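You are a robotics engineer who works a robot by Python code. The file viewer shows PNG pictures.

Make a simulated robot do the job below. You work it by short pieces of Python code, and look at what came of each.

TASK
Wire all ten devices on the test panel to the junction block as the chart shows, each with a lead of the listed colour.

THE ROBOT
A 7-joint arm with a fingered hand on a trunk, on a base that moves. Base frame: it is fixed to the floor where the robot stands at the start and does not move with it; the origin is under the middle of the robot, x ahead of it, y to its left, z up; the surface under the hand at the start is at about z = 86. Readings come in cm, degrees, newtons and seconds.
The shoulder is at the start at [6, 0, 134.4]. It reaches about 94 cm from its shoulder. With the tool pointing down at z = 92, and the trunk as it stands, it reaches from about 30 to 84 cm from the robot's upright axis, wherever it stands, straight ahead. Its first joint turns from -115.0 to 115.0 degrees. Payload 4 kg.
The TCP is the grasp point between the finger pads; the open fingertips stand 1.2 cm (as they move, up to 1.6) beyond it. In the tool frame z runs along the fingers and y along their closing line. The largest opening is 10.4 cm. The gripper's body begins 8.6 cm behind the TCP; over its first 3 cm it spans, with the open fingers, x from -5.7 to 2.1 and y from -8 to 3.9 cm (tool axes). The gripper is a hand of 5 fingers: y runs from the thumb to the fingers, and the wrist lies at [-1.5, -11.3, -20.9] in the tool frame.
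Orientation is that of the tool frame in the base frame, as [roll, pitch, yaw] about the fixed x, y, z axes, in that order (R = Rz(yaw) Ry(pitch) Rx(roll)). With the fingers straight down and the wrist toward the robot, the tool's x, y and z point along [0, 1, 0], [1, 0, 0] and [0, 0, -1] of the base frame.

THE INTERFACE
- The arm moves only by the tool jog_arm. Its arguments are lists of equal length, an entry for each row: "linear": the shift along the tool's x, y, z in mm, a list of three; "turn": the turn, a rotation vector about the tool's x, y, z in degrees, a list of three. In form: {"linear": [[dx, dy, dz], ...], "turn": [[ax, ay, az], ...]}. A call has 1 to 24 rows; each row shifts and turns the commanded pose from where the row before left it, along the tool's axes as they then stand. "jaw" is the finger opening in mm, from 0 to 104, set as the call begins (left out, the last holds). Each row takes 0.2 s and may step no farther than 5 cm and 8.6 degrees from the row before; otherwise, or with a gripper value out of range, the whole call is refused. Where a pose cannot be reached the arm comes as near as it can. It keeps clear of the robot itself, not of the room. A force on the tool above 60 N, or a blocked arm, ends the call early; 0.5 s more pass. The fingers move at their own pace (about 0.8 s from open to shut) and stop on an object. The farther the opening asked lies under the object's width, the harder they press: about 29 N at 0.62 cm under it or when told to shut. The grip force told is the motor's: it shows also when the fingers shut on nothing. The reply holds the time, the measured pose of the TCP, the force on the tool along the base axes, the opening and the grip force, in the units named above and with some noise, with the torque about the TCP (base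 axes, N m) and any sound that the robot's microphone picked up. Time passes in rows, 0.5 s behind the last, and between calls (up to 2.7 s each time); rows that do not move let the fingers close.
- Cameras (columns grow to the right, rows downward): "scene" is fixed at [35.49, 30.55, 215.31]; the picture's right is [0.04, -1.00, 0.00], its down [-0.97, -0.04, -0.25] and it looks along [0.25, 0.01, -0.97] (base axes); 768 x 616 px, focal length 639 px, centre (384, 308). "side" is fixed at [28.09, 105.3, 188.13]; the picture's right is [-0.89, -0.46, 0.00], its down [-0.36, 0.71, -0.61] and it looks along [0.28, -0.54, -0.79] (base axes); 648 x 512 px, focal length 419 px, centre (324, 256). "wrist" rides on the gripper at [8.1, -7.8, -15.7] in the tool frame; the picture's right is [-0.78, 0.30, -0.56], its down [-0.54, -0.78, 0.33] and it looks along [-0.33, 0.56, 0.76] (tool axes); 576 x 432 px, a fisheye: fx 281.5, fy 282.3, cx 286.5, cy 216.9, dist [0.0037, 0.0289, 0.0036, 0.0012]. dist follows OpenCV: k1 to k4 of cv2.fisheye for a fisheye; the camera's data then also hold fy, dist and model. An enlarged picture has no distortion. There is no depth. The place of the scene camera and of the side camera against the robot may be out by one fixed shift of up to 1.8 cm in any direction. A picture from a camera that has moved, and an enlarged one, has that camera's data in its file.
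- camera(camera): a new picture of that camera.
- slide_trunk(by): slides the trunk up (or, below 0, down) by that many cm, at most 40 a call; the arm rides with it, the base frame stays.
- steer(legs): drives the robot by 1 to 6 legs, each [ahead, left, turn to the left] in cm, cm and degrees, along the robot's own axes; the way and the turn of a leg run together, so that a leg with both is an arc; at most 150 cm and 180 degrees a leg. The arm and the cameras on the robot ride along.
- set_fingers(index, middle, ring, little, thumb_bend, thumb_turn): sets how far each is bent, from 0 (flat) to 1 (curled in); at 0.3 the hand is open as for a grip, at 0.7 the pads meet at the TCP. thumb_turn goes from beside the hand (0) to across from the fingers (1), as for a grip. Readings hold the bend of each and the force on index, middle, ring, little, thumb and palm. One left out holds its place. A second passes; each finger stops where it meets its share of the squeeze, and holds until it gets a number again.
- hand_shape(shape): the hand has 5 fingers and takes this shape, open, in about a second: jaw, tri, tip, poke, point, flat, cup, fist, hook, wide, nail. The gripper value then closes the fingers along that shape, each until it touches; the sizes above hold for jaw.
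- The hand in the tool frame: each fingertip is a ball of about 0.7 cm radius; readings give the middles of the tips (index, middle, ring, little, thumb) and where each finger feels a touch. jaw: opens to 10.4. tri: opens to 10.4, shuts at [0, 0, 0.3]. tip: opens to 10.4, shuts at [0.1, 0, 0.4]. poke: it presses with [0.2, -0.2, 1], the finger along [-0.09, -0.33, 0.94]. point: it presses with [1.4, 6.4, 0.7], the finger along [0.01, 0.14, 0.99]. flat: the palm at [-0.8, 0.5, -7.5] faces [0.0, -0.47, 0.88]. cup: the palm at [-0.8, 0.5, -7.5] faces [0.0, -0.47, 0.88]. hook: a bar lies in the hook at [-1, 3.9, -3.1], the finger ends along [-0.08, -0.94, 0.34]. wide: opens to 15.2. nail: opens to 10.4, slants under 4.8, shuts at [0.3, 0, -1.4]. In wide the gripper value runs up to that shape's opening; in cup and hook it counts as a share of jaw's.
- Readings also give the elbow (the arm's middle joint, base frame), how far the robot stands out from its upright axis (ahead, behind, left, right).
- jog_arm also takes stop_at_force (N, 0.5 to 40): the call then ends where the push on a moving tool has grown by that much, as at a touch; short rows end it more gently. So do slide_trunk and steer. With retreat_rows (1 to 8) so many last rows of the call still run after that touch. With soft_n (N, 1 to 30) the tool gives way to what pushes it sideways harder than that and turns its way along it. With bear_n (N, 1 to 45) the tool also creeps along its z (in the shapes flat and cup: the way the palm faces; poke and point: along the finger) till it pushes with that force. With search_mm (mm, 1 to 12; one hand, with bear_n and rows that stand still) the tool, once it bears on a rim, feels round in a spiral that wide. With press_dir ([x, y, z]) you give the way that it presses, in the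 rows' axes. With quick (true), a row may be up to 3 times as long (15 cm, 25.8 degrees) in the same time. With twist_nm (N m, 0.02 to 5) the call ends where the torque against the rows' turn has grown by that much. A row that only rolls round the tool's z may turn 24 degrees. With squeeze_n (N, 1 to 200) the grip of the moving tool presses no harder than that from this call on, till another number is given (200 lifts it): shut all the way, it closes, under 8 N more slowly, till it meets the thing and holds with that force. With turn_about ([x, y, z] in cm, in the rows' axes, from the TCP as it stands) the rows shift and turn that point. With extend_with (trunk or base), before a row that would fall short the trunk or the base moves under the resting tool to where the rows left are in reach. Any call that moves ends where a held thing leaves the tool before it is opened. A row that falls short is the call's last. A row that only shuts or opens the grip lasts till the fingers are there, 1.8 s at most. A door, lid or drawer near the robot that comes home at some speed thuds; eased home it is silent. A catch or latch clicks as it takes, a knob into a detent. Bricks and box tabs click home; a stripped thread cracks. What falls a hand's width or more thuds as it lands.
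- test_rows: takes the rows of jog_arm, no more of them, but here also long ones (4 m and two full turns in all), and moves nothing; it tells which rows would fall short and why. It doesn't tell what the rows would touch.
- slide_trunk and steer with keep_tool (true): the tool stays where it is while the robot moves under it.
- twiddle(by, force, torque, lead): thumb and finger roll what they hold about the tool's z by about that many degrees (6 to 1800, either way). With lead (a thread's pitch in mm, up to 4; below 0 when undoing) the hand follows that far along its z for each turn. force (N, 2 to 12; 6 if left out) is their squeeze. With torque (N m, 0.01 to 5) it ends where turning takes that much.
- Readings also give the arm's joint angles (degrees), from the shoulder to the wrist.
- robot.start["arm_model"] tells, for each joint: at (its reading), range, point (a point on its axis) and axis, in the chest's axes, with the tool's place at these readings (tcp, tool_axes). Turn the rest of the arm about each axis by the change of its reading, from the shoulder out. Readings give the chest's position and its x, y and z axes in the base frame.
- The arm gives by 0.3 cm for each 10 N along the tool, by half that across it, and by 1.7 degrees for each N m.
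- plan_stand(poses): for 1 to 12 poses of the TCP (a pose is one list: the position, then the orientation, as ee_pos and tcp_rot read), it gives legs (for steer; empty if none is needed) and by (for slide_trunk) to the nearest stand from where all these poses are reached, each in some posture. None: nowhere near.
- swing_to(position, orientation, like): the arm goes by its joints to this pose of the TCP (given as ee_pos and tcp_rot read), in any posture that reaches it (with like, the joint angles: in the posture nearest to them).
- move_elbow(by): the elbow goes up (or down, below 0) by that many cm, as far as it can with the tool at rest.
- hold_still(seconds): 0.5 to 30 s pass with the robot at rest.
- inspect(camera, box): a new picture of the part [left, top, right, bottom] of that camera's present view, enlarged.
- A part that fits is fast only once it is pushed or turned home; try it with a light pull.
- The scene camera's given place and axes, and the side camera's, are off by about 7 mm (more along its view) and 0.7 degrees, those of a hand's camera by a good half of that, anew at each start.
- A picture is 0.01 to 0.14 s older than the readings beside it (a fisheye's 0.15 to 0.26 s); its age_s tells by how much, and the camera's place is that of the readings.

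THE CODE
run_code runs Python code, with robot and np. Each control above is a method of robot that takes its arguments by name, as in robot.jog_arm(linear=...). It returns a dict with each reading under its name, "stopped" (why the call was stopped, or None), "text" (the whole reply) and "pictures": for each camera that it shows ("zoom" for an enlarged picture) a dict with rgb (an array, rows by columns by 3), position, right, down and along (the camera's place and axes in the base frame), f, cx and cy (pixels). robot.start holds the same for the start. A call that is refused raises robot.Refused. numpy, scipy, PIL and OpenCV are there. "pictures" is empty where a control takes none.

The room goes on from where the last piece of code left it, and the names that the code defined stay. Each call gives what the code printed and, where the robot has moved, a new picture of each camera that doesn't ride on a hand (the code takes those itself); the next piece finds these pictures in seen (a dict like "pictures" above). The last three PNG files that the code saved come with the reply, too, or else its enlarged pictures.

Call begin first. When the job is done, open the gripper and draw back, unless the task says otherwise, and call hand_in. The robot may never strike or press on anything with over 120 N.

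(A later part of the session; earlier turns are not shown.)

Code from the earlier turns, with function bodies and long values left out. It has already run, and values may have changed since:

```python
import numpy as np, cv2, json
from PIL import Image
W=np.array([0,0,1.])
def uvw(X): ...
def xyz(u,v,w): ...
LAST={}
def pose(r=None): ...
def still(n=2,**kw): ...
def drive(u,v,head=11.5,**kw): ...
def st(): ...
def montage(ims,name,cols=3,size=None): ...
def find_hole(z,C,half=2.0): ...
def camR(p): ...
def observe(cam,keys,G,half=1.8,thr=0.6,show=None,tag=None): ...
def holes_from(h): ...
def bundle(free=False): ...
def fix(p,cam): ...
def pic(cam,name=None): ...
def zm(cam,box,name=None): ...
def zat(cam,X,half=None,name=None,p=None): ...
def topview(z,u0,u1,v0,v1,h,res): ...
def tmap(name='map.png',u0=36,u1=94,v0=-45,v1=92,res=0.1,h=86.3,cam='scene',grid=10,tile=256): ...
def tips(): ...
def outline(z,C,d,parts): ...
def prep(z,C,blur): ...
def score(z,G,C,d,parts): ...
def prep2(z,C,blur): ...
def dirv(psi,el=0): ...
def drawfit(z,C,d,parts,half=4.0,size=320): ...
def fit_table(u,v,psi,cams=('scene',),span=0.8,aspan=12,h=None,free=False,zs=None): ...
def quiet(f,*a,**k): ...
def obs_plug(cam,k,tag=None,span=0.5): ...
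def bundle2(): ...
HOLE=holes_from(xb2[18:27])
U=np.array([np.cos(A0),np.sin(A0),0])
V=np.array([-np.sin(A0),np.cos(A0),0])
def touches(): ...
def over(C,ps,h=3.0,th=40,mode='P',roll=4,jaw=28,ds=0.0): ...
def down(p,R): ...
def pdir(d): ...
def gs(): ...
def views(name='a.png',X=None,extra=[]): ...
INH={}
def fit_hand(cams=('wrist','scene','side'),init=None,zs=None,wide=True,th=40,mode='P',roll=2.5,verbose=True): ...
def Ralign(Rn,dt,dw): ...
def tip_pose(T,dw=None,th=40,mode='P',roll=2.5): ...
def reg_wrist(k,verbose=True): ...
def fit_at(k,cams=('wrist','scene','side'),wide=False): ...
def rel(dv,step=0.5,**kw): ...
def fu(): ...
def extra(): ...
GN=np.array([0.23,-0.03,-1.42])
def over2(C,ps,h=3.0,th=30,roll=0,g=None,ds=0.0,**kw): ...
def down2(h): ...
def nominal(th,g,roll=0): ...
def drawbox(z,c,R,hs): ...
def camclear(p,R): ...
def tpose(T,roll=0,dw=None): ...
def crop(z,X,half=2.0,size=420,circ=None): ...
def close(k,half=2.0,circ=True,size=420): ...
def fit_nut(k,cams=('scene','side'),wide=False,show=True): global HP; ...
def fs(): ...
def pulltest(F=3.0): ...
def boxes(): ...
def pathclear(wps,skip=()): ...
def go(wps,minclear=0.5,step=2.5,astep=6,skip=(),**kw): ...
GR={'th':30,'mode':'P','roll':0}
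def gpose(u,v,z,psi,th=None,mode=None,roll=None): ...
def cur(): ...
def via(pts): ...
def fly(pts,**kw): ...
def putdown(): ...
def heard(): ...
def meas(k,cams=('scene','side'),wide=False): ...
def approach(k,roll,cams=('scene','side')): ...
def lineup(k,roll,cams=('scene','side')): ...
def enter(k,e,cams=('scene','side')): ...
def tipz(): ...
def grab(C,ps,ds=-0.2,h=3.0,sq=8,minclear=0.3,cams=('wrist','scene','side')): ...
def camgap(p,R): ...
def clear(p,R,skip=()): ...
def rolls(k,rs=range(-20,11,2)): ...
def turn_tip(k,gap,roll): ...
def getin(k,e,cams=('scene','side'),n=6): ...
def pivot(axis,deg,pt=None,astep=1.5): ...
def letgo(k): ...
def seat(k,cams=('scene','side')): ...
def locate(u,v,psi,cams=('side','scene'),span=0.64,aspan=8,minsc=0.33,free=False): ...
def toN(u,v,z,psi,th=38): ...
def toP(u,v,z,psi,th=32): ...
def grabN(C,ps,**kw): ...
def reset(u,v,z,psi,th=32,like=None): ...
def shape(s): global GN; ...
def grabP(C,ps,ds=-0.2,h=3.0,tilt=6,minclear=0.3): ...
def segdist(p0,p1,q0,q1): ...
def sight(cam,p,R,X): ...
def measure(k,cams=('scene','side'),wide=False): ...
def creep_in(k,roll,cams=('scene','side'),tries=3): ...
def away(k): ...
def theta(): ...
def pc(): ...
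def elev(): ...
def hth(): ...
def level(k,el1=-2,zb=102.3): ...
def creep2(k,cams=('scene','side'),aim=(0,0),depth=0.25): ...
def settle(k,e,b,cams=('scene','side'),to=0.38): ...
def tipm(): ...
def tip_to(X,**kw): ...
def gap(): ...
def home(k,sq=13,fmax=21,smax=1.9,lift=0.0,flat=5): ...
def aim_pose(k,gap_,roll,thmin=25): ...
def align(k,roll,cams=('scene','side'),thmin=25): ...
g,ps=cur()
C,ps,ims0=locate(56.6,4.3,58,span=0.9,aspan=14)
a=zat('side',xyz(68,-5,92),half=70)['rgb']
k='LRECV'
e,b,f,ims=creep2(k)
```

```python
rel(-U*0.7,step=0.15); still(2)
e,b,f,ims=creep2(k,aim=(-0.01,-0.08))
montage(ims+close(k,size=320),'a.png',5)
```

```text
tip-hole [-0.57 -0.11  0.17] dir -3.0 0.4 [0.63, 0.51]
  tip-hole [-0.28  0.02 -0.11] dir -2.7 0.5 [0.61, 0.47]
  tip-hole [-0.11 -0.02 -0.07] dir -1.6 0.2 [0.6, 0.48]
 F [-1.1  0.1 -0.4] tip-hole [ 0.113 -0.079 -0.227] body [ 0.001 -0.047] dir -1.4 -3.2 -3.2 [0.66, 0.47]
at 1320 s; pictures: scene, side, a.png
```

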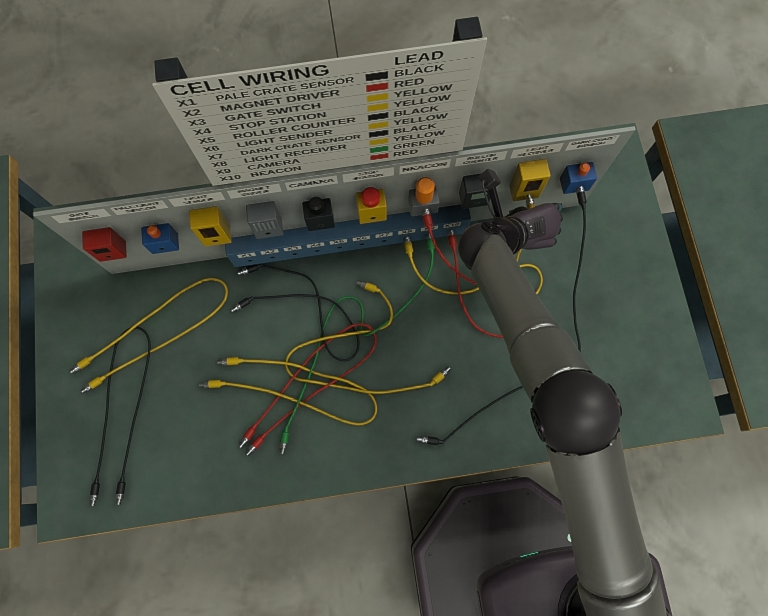

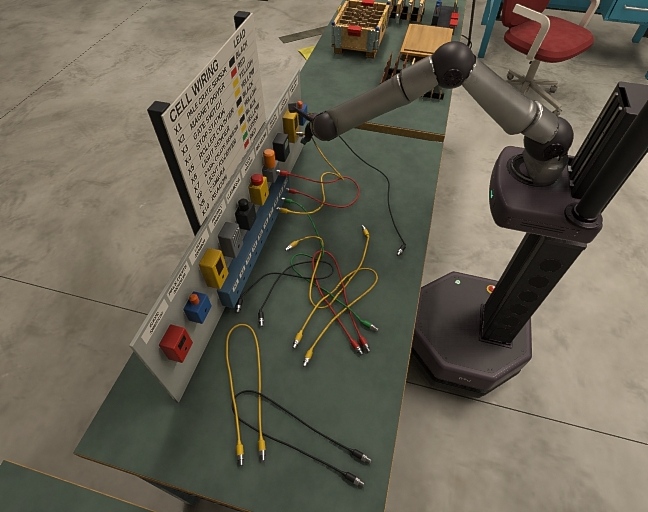

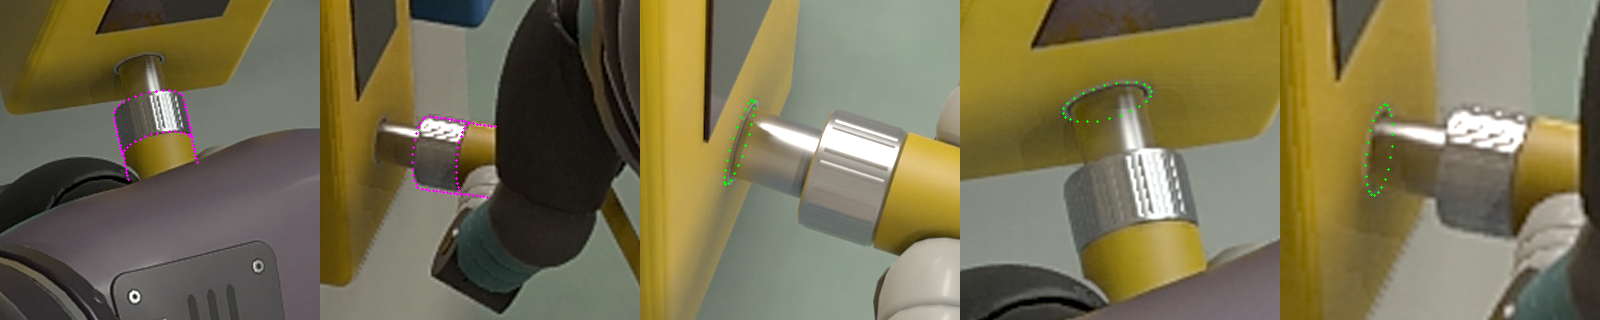

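```python
def finish(k,e,cams=('scene','side'),sq=15):
    for i in range(2):
        if e[0]>0.27: break
        e0=e[0]; rel(U*0.18,step=0.06); still(4); f=fu(); print(' F',f.round(1),end=' '); e,b,ims=fit_nut(k,cams)
        if f[0]<-5.5 and e[0]<0.2: break
    sn=False
    if e[0]>0.22: sn=home(k,sq=sq); print('snap',sn)
    ims=seat(k)
    w=zat('wrist',HOLE[k]-U*2,half=60)['rgb']
    montage([cv2.resize(w,(426,320))]+ims+close(k,size=320),'a.png',3)
    return sn
sn=finish(k,e)
```

```text
F [-2.5 -0.5 -0.2] tip-hole [ 0.221 -0.054 -0.219] body [-0.104  0.01 ] dir 0.9 -4.1 -4.1 [0.62, 0.47]
 F [-4.  -0.4 -0.7] tip-hole [ 0.297 -0.11  -0.236] body [-0.113 -0.021] dir 0.1 -3.9 -3.9 [0.62, 0.45]
   ['heard: snap'] at 1.05
  push -5.0/0.2/-0.5(2.31) -7.4/-1.2/-0.6(2.39) -8.6/-0.4/-0.7(2.39) -9.8/0.0/-0.5(2.39) -12.2/-0.4/-0.8(2.39) -13.4/-0.5/-0.4(2.39) -9.9/0.4/-0.3(2.30)
F [-9.885  0.403 -0.3  ] ff 14.6 15.1 0.0 shear 0.05 0.25 tcp [ 86.179 -11.38  102.78 ] []
snap True
  seat LRECV gap 0.06 score 0.18
at 1335 s; pictures: scene, side, a.png
```

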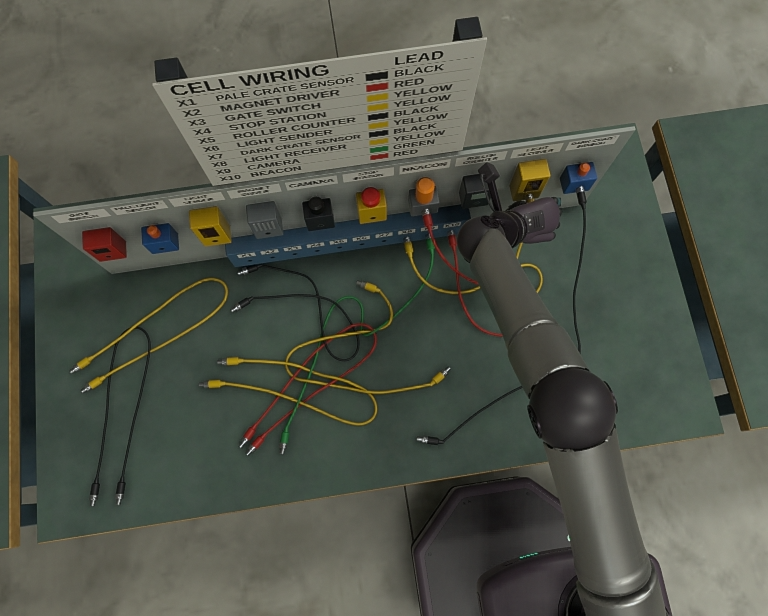

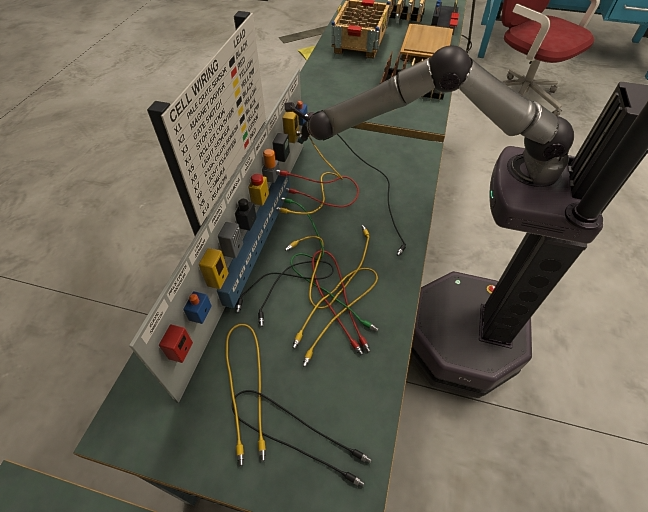

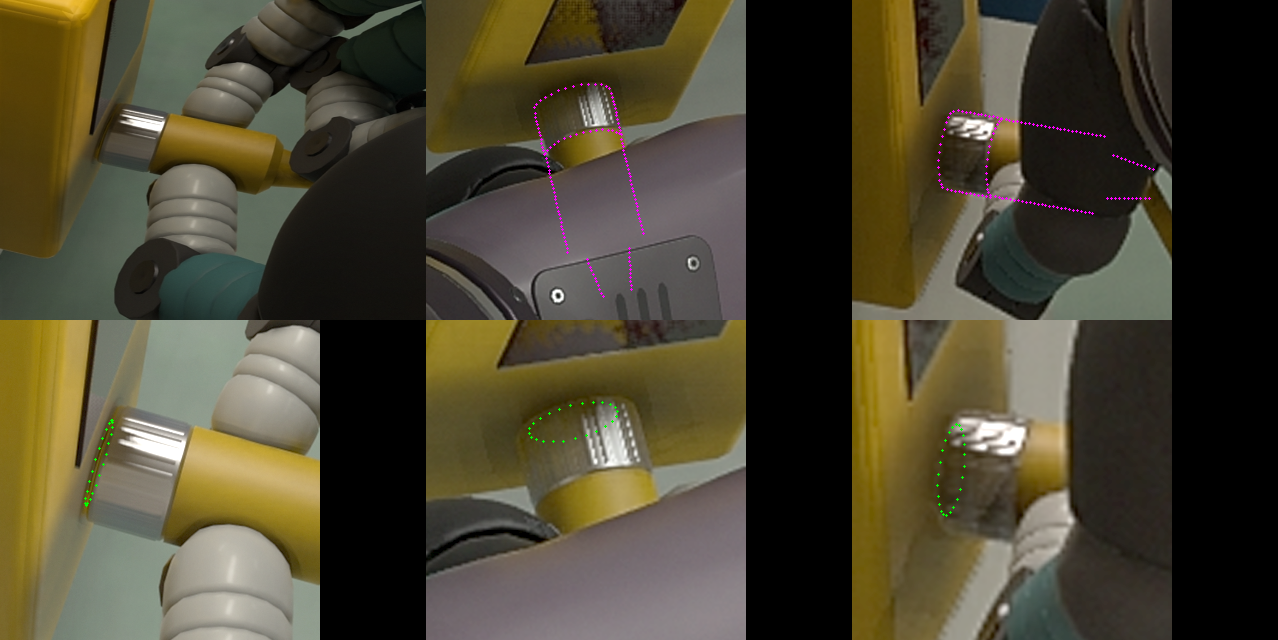

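```python
letgo(k); GR.update(mode='P',th=31,roll=0)
ims=seat(k)
fly([(66,-9,112,0),(56,-6,110,45)],step=2.5)
drive(10,8)
fly([(52,-6,104,78)],step=2.5)
raw=tmap('map.png',38,94,-25,40,0.07); st()
for th_ in (28,31,34):
    INH['d']=np.array([np.cos(np.radians(th_)),0,np.sin(np.radians(th_))]); INH['c']=GN+INH['d']*0.25
    print(th_,rolls('X7',range(-12,5,3)))
```

```text
last push -12.1
  pull 4.7 []
  slid [3.1 0.2 0.4] [3.6, 0.0, 0.1, 0.0, 3.8, 0.0]
  open [0.1, 0.0, 0.0, 0.0, 0.0, 0.1]
  seat LRECV gap 0.02 score 0.61
tcp [ 52.086  -5.479 102.69 ] rot [179.9, -30.8, 89.6] q [55.3, 26.6, 11.9, 126.4, -98.6, -37.7, 84.6] F [0.5, -0.7, 0.2] w 2.69 base (array([10.406,  7.691]), 11.4) elb [ 24.825  -5.33  151.02 ]
28 [(-12, -0.39, 0.9), (-9, -0.39, 0.9), (-6, -0.32, 0.7), (-3, -0.03, 0.6), (0, 0.26, 0.4), (3, 0.57, 0.3)]
31 [(-12, 0.48, 0.9), (-9, 0.48, 0.8), (-6, 0.55, 0.7), (-3, 0.77, 0.5), (0, 1.07, 0.4), (3, 1.37, 0.2)]
34 [(-12, 1.37, 0.9), (-9, 1.37, 0.8), (-6, 1.43, 0.7), (-3, 1.65, 0.5), (0, 1.94, 0.4), (3, 2.17, 0.2)]
at 1356 s; pictures: scene, side, map.png
```

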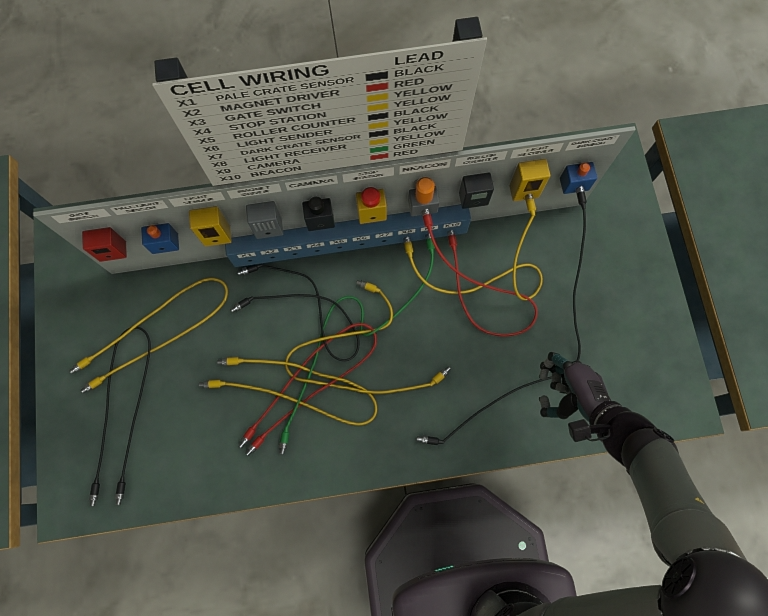

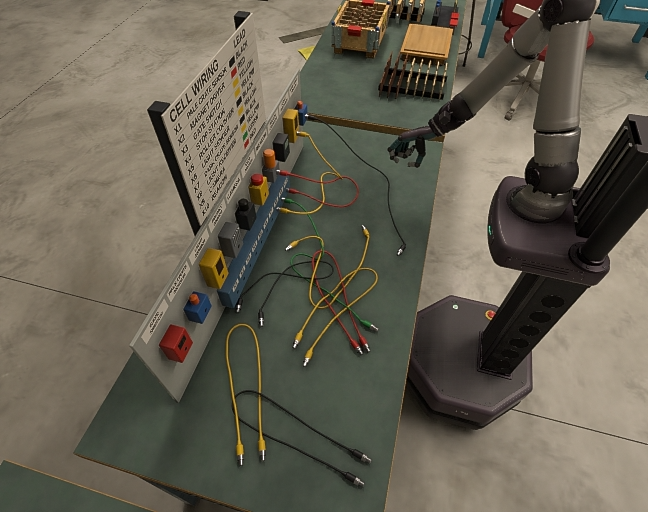

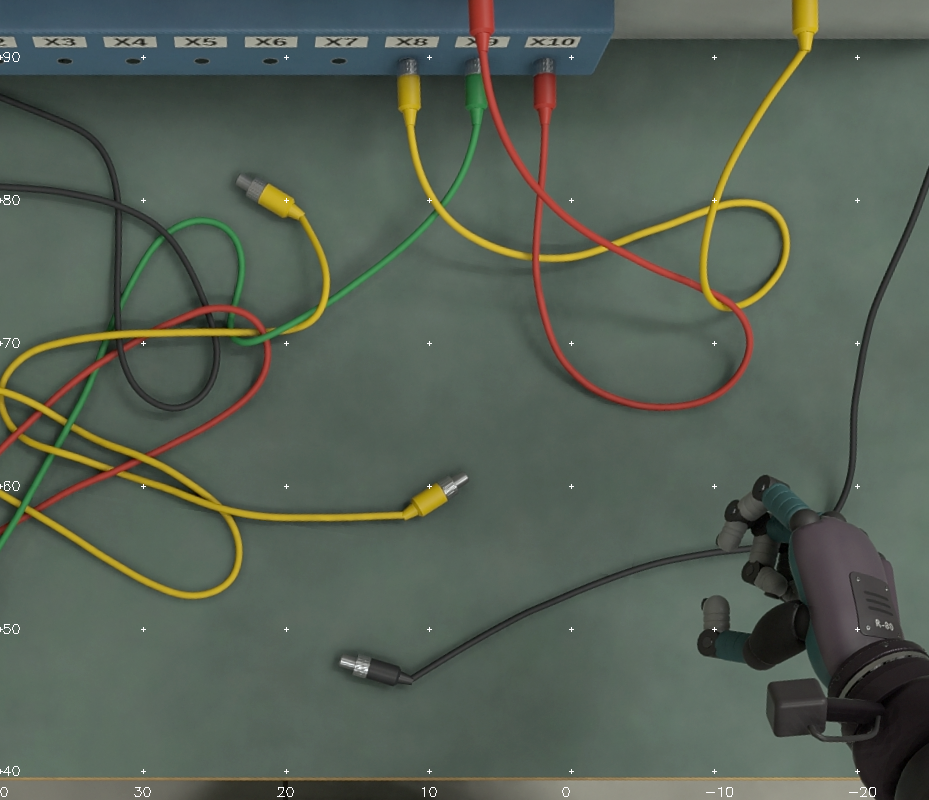

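```python
C,ps,ims0=locate(47,13.2,74)
c=uvw(C); still(3,jaw=25)
fly([(c[0],c[1],97,ps)],step=2); st()
ims=grabP(C,ps,tilt=0,ds=-0.25)
montage(ims0+ims,'a.png',5)
```

```text
plug [46.912 13.204 86.65 ] psi 73.3 el 0.0 score 0.52
tcp [47.287 13.814 95.84 ] rot [-179.8, -31.0, 85.2] q [23.4, 37.4, 15.7, 149.9, -18.7, -48.6, 30.0] F [0.0, 0.2, 0.3] w 2.6 base (array([10.406,  7.691]), 11.4) elb [ 35.49   -1.054 147.18 ]
pressed z 87.02 87.15 [0.0, 0.0, 0.0, 0.1, 0.0, 0.0] 4 off [-0.05 -0.09]
[]
Traceback (most recent call last):
  File "code127", line 4, in <module>
    ims=grabP(C,ps,tilt=0,ds=-0.25)
  File "code76", line 13, in grabP
    if tipz()>87.02: print(touches()); raise RuntimeError('too high')
                                       ^^^^^^^^^^^^^^^^^^^^^^^^^^^^^^
RuntimeError: too high
at 1369 s; pictures: scene, side, 2538_zoom.png, 2539_zoom.png
```

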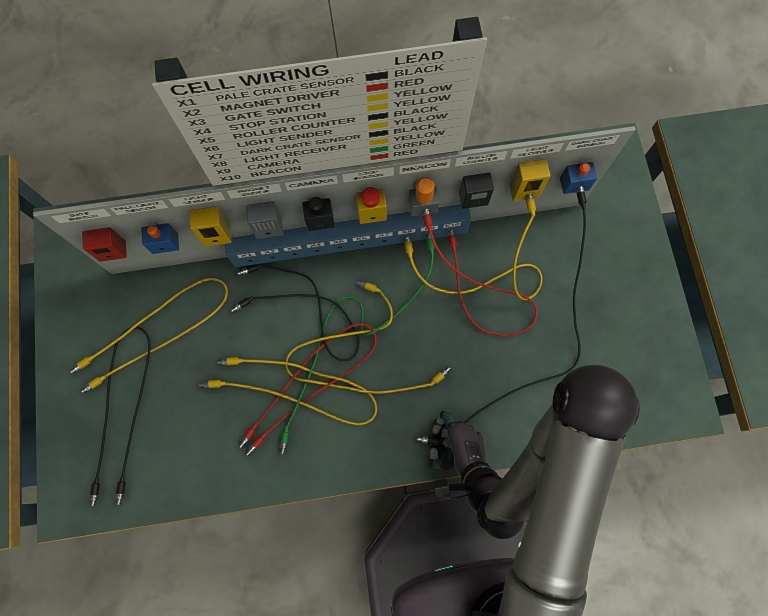

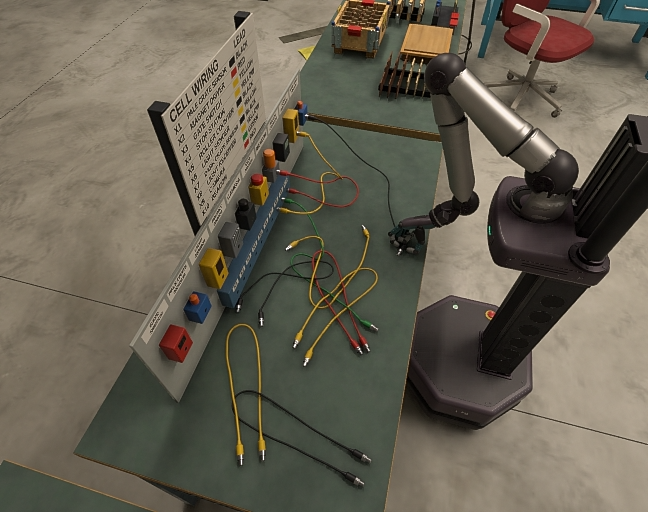

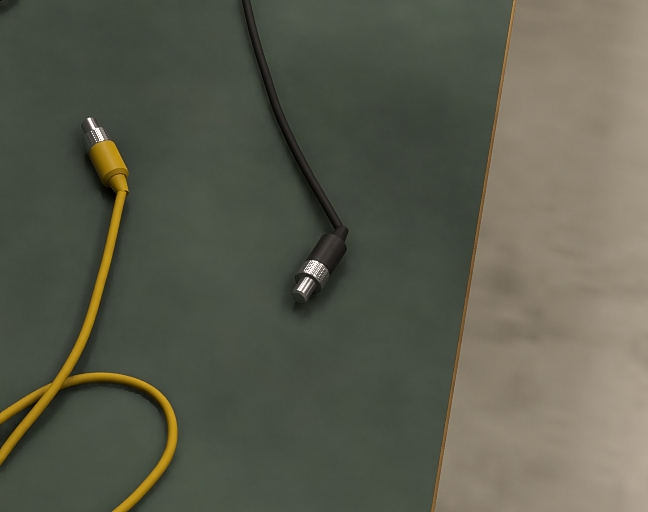

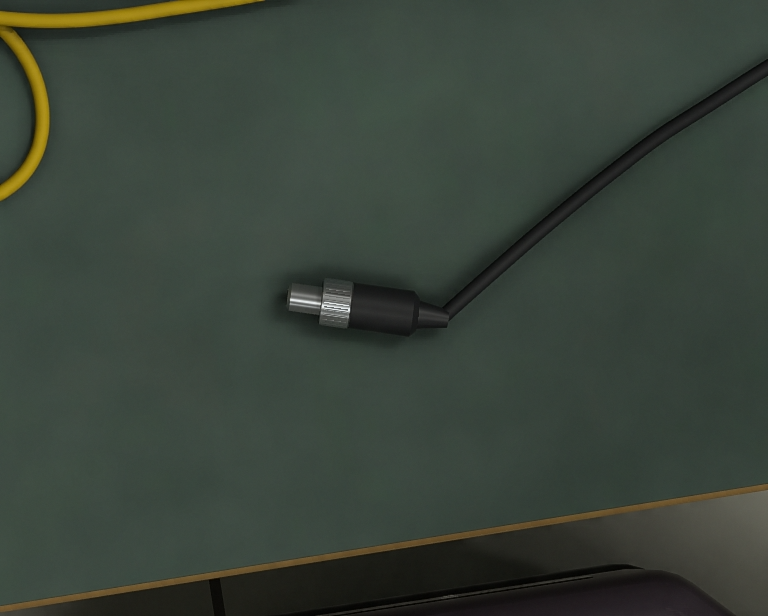

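```python
def nudge(u,v,psi,jaw=25,sq=5):
    "close on the plug as the hand stands, shift it and put it down"
    r=still(7,bear_n=3,press_dir=pdir(-W),jaw=0,squeeze_n=sq); print('closed',tips()[[0,4],2].round(2),round(gap(),2),r['finger forces'])
    rel(W*1.0,step=0.4); g,ps=cur()
    if min(LAST['finger forces'][0],LAST['finger forces'][4])<1: raise RuntimeError('not held')
    fly([(u,v,g[2],psi)],step=0.6,astep=3); print(round(gap(),2),LAST['finger forces'])
    putdown(); still(2,jaw=jaw)
nudge(51,14,112)
C,ps,ims0=locate(51,14.2,112,span=0.9,aspan=14)
ims=grabP(C,ps,tilt=0,ds=-0.25)
montage(ims0+ims,'a.png',5)
```

```text
closed [87.16 87.06] 2.34 [6.4, 0.0, 0.0, 0.0, 6.4, 0.1]
2.38 [5.3, 0.1, 0.0, 0.1, 5.1, 0.0]
STOPPED: stopped in row 6: the force on the tool changed by as much as was aske
put at (array([50.948, 13.939, 87.044]), np.float64(111.74962628212892))
plug [50.772 14.186 86.65 ] psi 112.9 el 0.0 score 0.55
pressed z 86.76 86.89 [0.3, 0.0, 0.0, 0.0, 4.2, 0.0] 1 off [-0.1 -0. ]
closed z 86.75 86.82 gap 2.48 [6.8, 0.0, 0.0, 0.1, 5.9, 0.0]
lifted gap 2.48 [6.8, 0.0, 0.0, 0.0, 6.6, 0.0] [-0.3 -0.2 -1. ]
plug axis above tips -0.14 psi 114.3 el 7.1 [0.42, 0.47, 0.5] theta 23.7
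at 1392 s; pictures: scene, side, a.png
```

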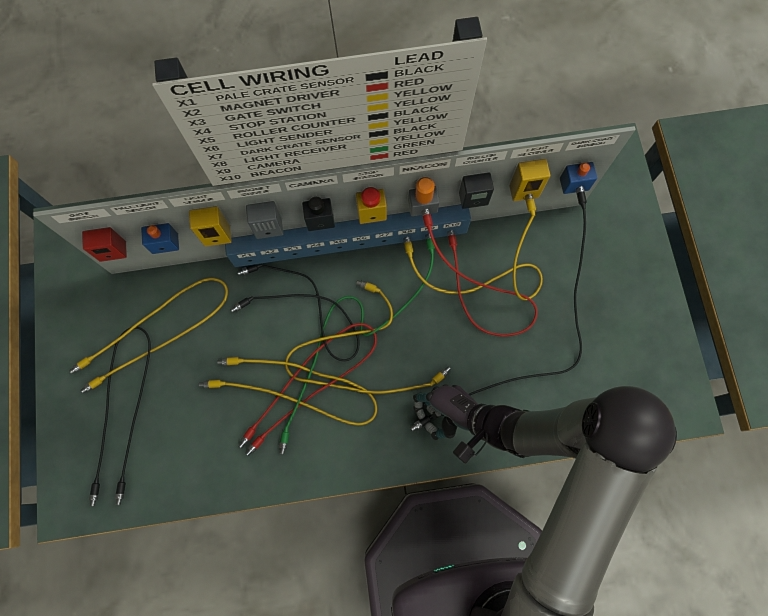

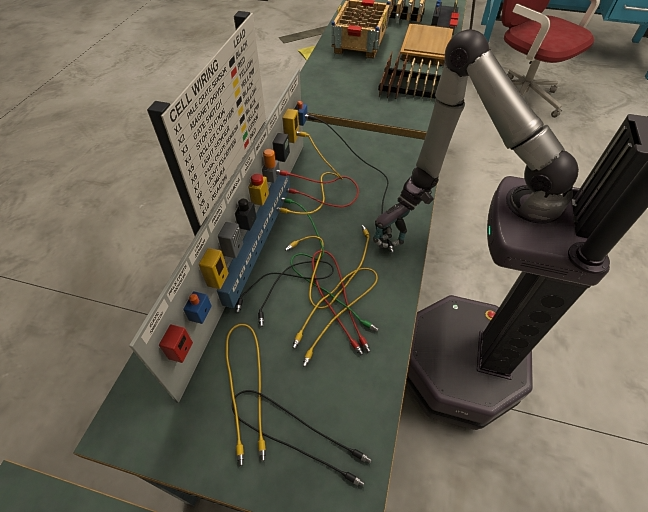

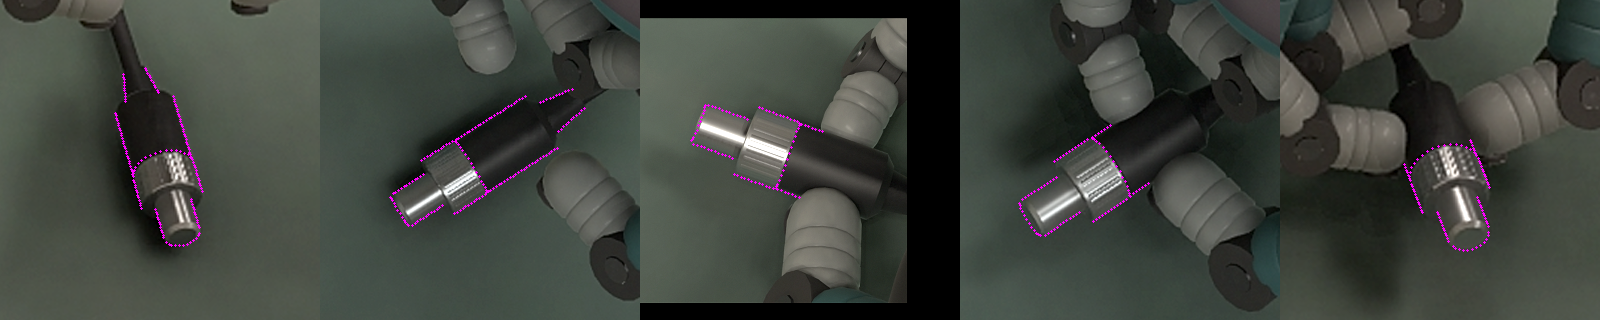

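```python
still(3,jaw=0,squeeze_n=16); print(LAST['finger forces'],gap())
fly([(54,13,94,85),(60,13,98,40)],step=1.0); print(fu().round(1),LAST['finger forces'],gap())
drive(10,19,keep_tool=True)
fly([(72,18,98,5),(79,22,96,0)],step=0.9); print(fu().round(1),LAST['finger forces'],gap())
fly([(78,16.6,93,0)],step=0.9); still(2); print(fu().round(1),LAST['finger forces'],gap()); st()
k='X7'
ims=fit_hand(init=(INH['c'],INH['d'])); print(theta()); print(rolls(k,range(-9,5,3)))
montage(ims+close(k,size=320),'a.png',3)
```

```text
[7.4, 0.0, 0.0, 0.0, 7.3, 0.0] 2.4752777621915483
[ 0.5 -0.6 -0.1] [7.3, 0.0, 0.0, 0.0, 7.2, 0.0] 2.5210315349078836
[-0.2 -0.4 -1.3] [7.2, 0.0, 0.1, 0.1, 7.2, 0.0] 2.5210315349078836
[-0.5 -0.1 -0.2] [7.1, 0.0, 0.0, 0.1, 7.2, 0.0] 2.5210315349078836
tcp [78.561 16.651 91.69 ] rot [-179.8, -31.2, 11.4] q [-13.6, 60.2, -4.4, 83.1, 108.1, -40.9, -8.5] F [0.1, -0.7, 0.4] w 0.87 base (array([ 9.695, 18.656]), 11.2) elb [ 45.229  25.713 136.86 ]
in hand c [ 0.349 -0.174 -1.359] d [ 0.888 -0.023  0.46 ] tip [81.329 16.883 93.244] psi 1.1 el 3.8 [0.41, 0.47, 0.48]
27.40367671598885
[(-9, -0.81, 0.7), (-6, -0.53, 0.6), (-3, -0.37, 0.5), (0, -0.1, 0.3), (3, 0.12, 0.2)]
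at 1408 s; pictures: scene, side, a.png
```

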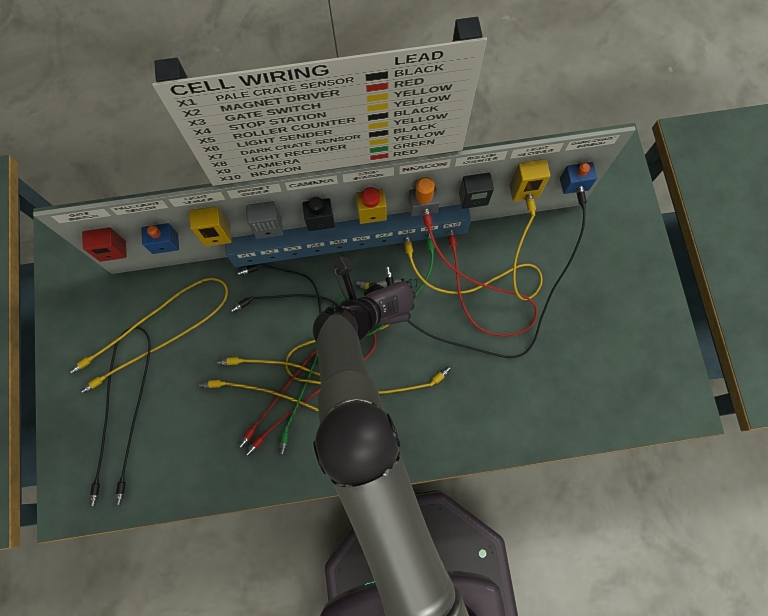

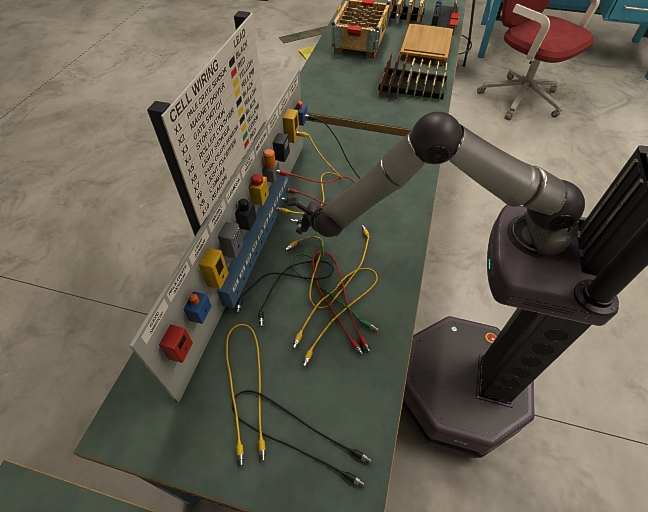

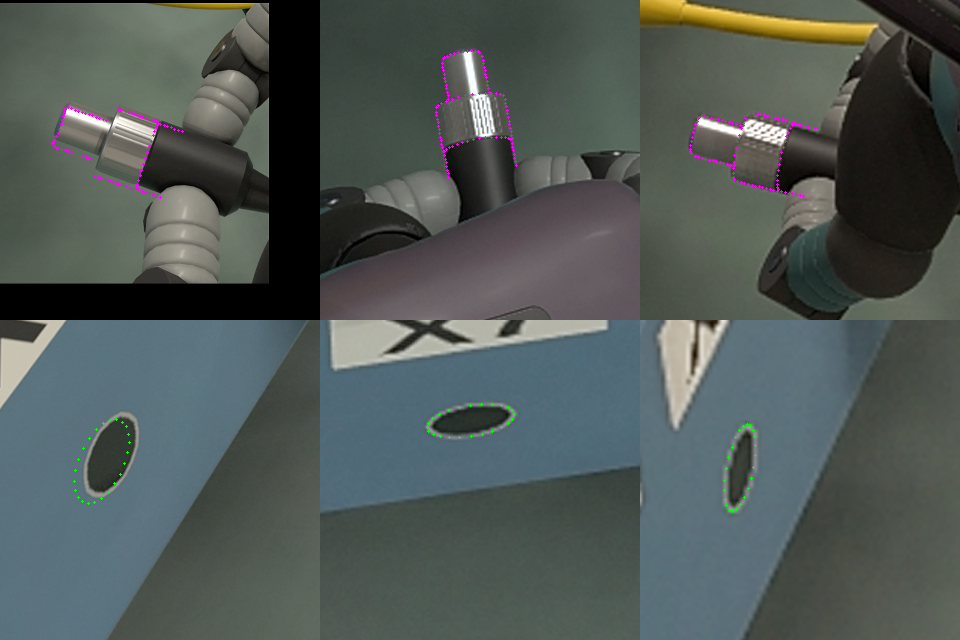

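```python
ims=align(k,-3,thmin=30.5)
e,b,f,ims=creep2(k,aim=(0,-0.05))
montage(ims+close(k,size=320),'a.png',5)
```

```text
final (0.3, 'inD', 'plugX8')
  tip-hole [-2.36  0.02  0.08] dir 0.3 4.4 [0.69, 0.52]
  theta 25.9 gap 2.52 [-0.3 -0.2 -0.3]
  tip-hole [-1.41  0.11  0.02] dir 0.4 5.9 [0.72, 0.54]
  theta 24.3 hand 30.3
  tip-hole [-1.4   0.11 -0.01] dir 0.4 5.1 [0.72, 0.53]
  tip-hole [-0.93 -0.07 -0.06] dir 0.4 5.2 [0.68, 0.48]
  tip-hole [-0.55  0.08 -0.24] dir 1.1 3.1 [0.68, 0.45]
  tip-hole [-0.41 -0.05 -0.02] dir 0.7 3.1 [0.68, 0.45]
  tip-hole [-0.11  0.14 -0.07] dir 3.6 3.0 [0.63, 0.47]
  tip-hole [-0.02  0.02 -0.07] dir 3.1 2.9 [0.6, 0.42]
 F [-1.9 -0.4 -0.5] tip-hole [ 0.214  0.002 -0.022] body [-0.142 -0.209] dir 2.6 3.4 3.4 [0.63, 0.44]
at 1423 s; pictures: scene, side, a.png
```

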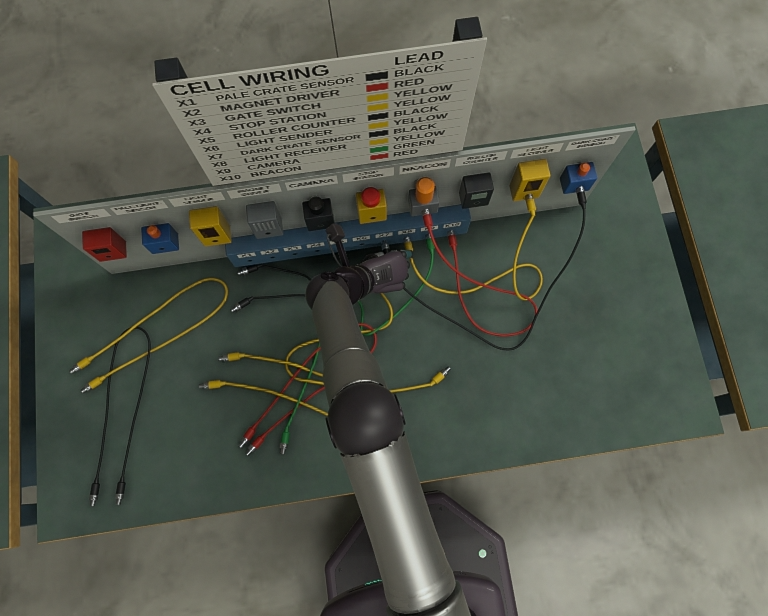

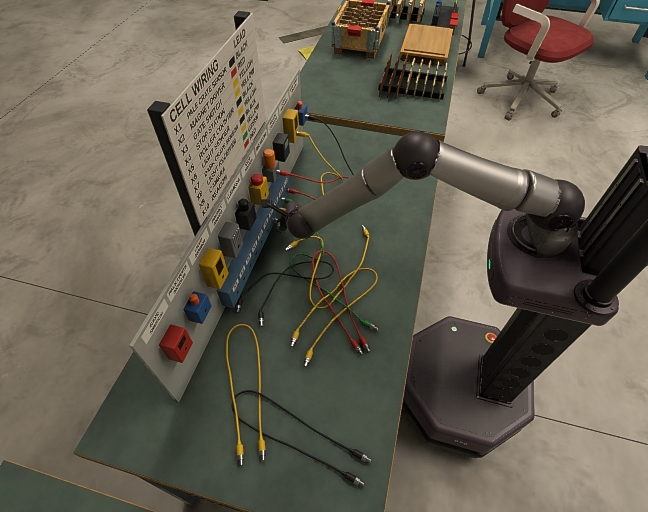

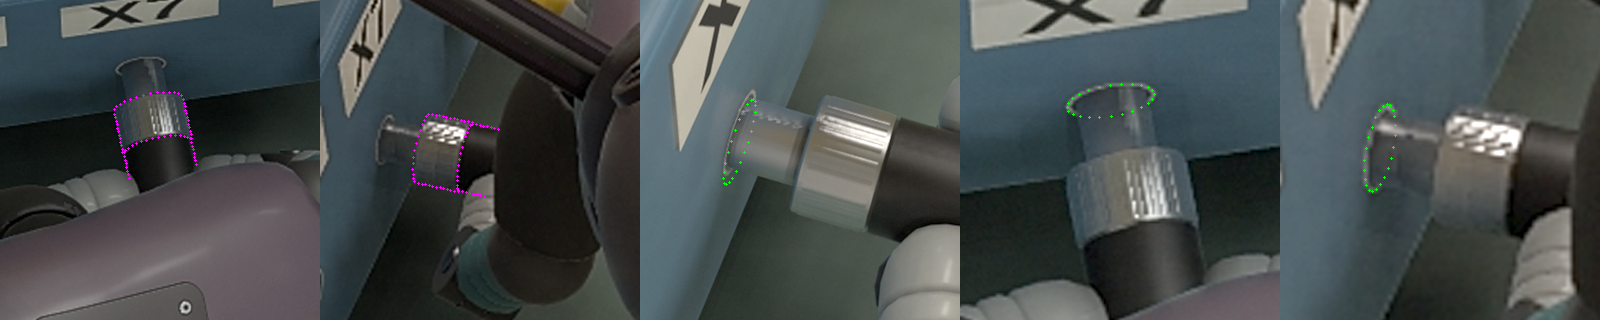

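```python
rel(U*0.1-V*b[1]*0.9-W*b[2]*0.9,step=0.06); still(4); print(fu().round(1)); e,b,ims=fit_nut(k)
sn=finish(k,e)
```

```text
[-2.5 -4.1 -2. ]
tip-hole [ 0.293  0.006 -0.103] body [-0.409  0.099] dir 7.5 -3.7 -3.7 [0.64, 0.47]
  push -3.6/-4.8/-1.4(2.34)
F [-3.587 -4.82  -1.42 ] ff 17.1 13.6 0.0 shear 0.48 0.25 tcp [85.243 15.924 90.24 ] []
snap False
  seat X7 gap 0.82 score 0.12
at 1428 s; pictures: scene, side, a.png
```

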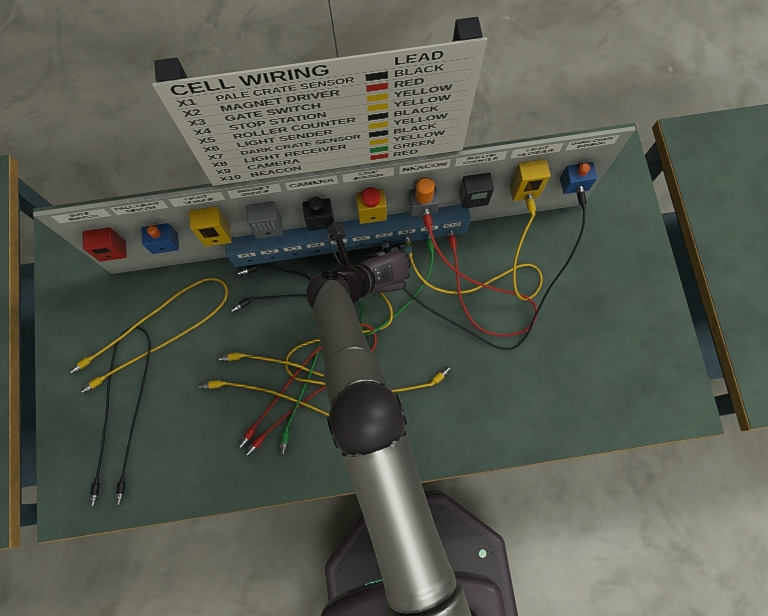

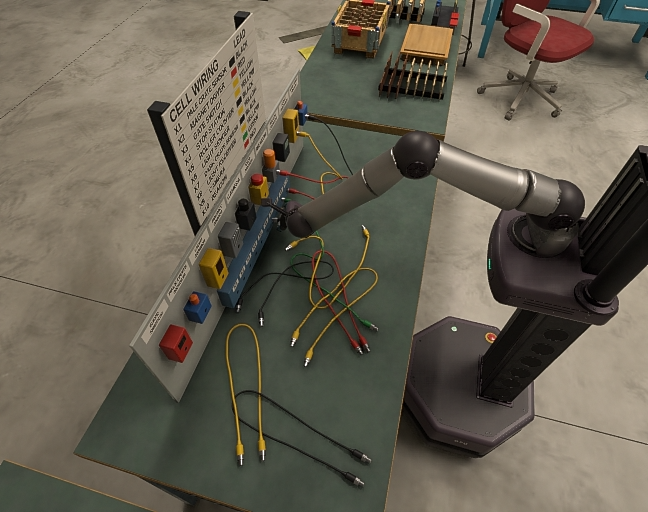

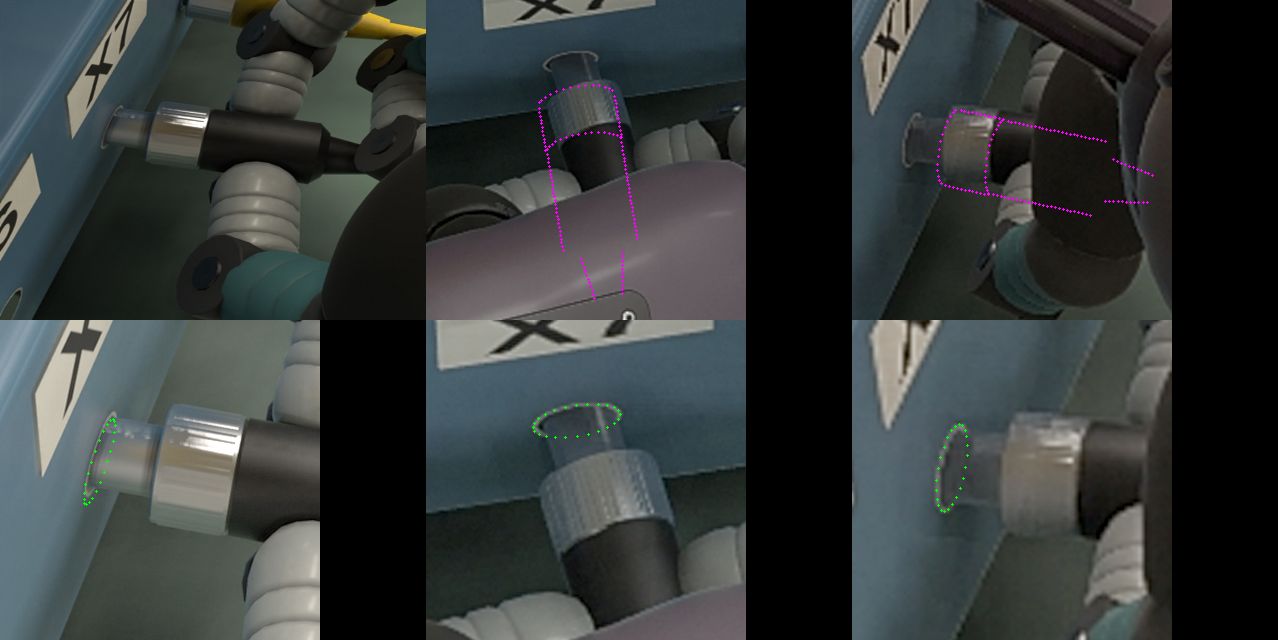

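```python
still(4,jaw=0,squeeze_n=8); fs(); e,b,ims=fit_nut(k)
for i in range(2):
    if np.hypot(b[1],b[2])<0.12: break
    rel(-V*b[1]*0.7-W*b[2]*0.5,step=0.06); still(4); fs(); e,b,ims=fit_nut(k)
w=zat('wrist',HOLE[k]-U*2,half=60)['rgb']; print(gap())
montage([cv2.resize(w,(426,320))]+ims,'a.png',3)
```

```text
F [-2.401 -1.768 -0.65 ] ff 9.7 8.8 0.0 shear 0.23 0.11 tcp [85.346 16.219 90.27 ] []
tip-hole [ 0.315  0.001 -0.108] body [-0.136 -0.038] dir 2.5 -1.3 -1.3 [0.63, 0.42]
F [-1.834 -0.813 -0.07 ] ff 7.5 6.5 0.0 shear 0.10 -0.00 tcp [85.218 16.246 90.29 ] []
tip-hole [ 0.301  0.009 -0.115] body [-0.016 -0.024] dir 0.5 -1.6 -1.6 [0.64, 0.42]
2.4486935292110363
at 1431 s; pictures: scene, side, a.png
```

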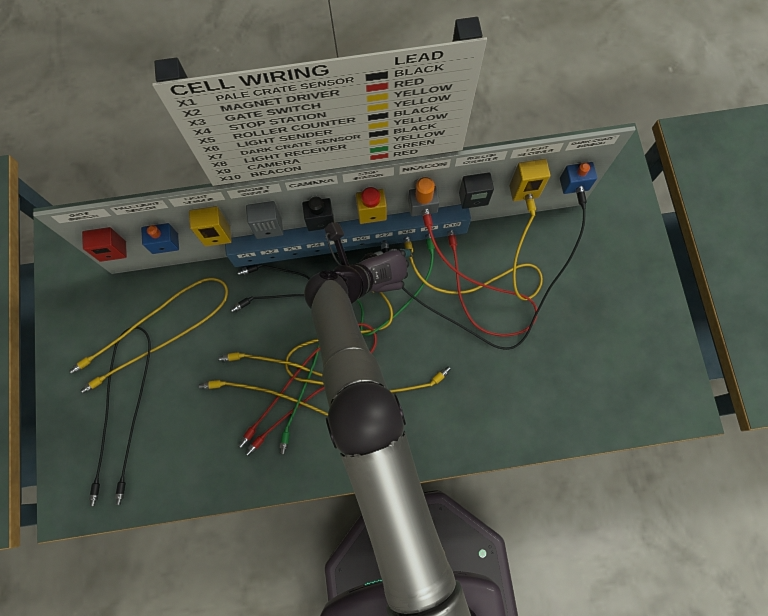

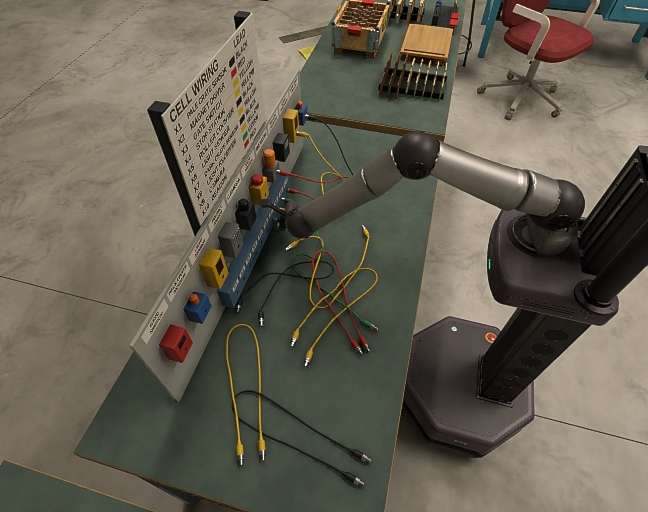

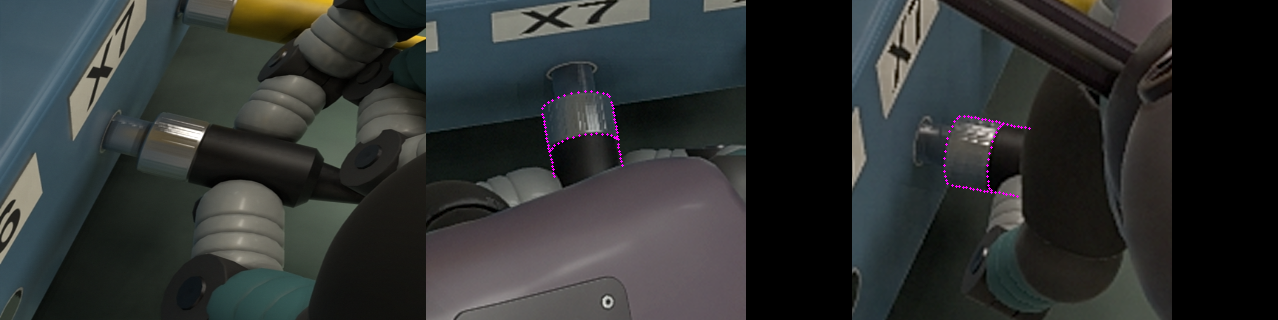

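```python
def home(k,sq=15,fmax=21,smax=1.9,lift=0.0,flat=5.5,sq0=9):
    s=0; log=[]; snap=False; q=min(sq0,sq); still(3,jaw=0,squeeze_n=q); g0=gap()
    while s<smax:
        p,R=pose()
        if camgap(p+U*0.15,R)[0]<0.15 or max(tips()[[0,4],0])>86.55: print('  no room left'); break
        dz=min(lift,0.05); lift-=dz
        r=rel(U*0.15+W*dz,step=0.055); h=heard(); st_=r['stopped']; f=fu()
        q=float(min(sq,max(q,-f[0]*1.1+5))); still(3,jaw=0,squeeze_n=q); h+=heard(); s+=0.15; f=fu()
        log.append('%.1f/%.1f/%.1f'%tuple(f)+'(%.2f)'%gap())
        if h: print('  ',h,'at %.2f'%s)
        if any('snap' in x for x in h): snap=True; break
        if st_ or f[0]<-fmax or np.hypot(f[1],f[2])>flat or gap()<g0-0.4: break
    print('  push',' '.join(log)); fs(); return snap
sn=finish(k,e)
```

```text
push -4.1/-1.6/-0.5(2.47) -4.7/-1.6/-0.7(2.45) -7.1/-2.2/-0.4(2.34) -8.6/-3.0/-0.1(2.50) -9.8/-2.5/-0.3(2.34) -11.9/-2.1/-0.2(2.44) -13.7/-1.7/-0.7(2.44) -14.6/-1.9/0.7(2.47) -15.2/-1.4/0.6(2.50) -15.7/-1.1/0.8(2.50) -16.1/-0.7/0.8(2.50) -15.7/-1.7/1.3(2.45) -17.6/-0.6/1.9(2.42)
F [-17.597  -0.627   1.9  ] ff 15.9 18.1 2.3 shear 0.80 0.31 tcp [86.664 16.027 89.94 ] []
snap False
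  seat X7 gap 0.58 score 0.07
at 1452 s; pictures: scene, side, a.png
```

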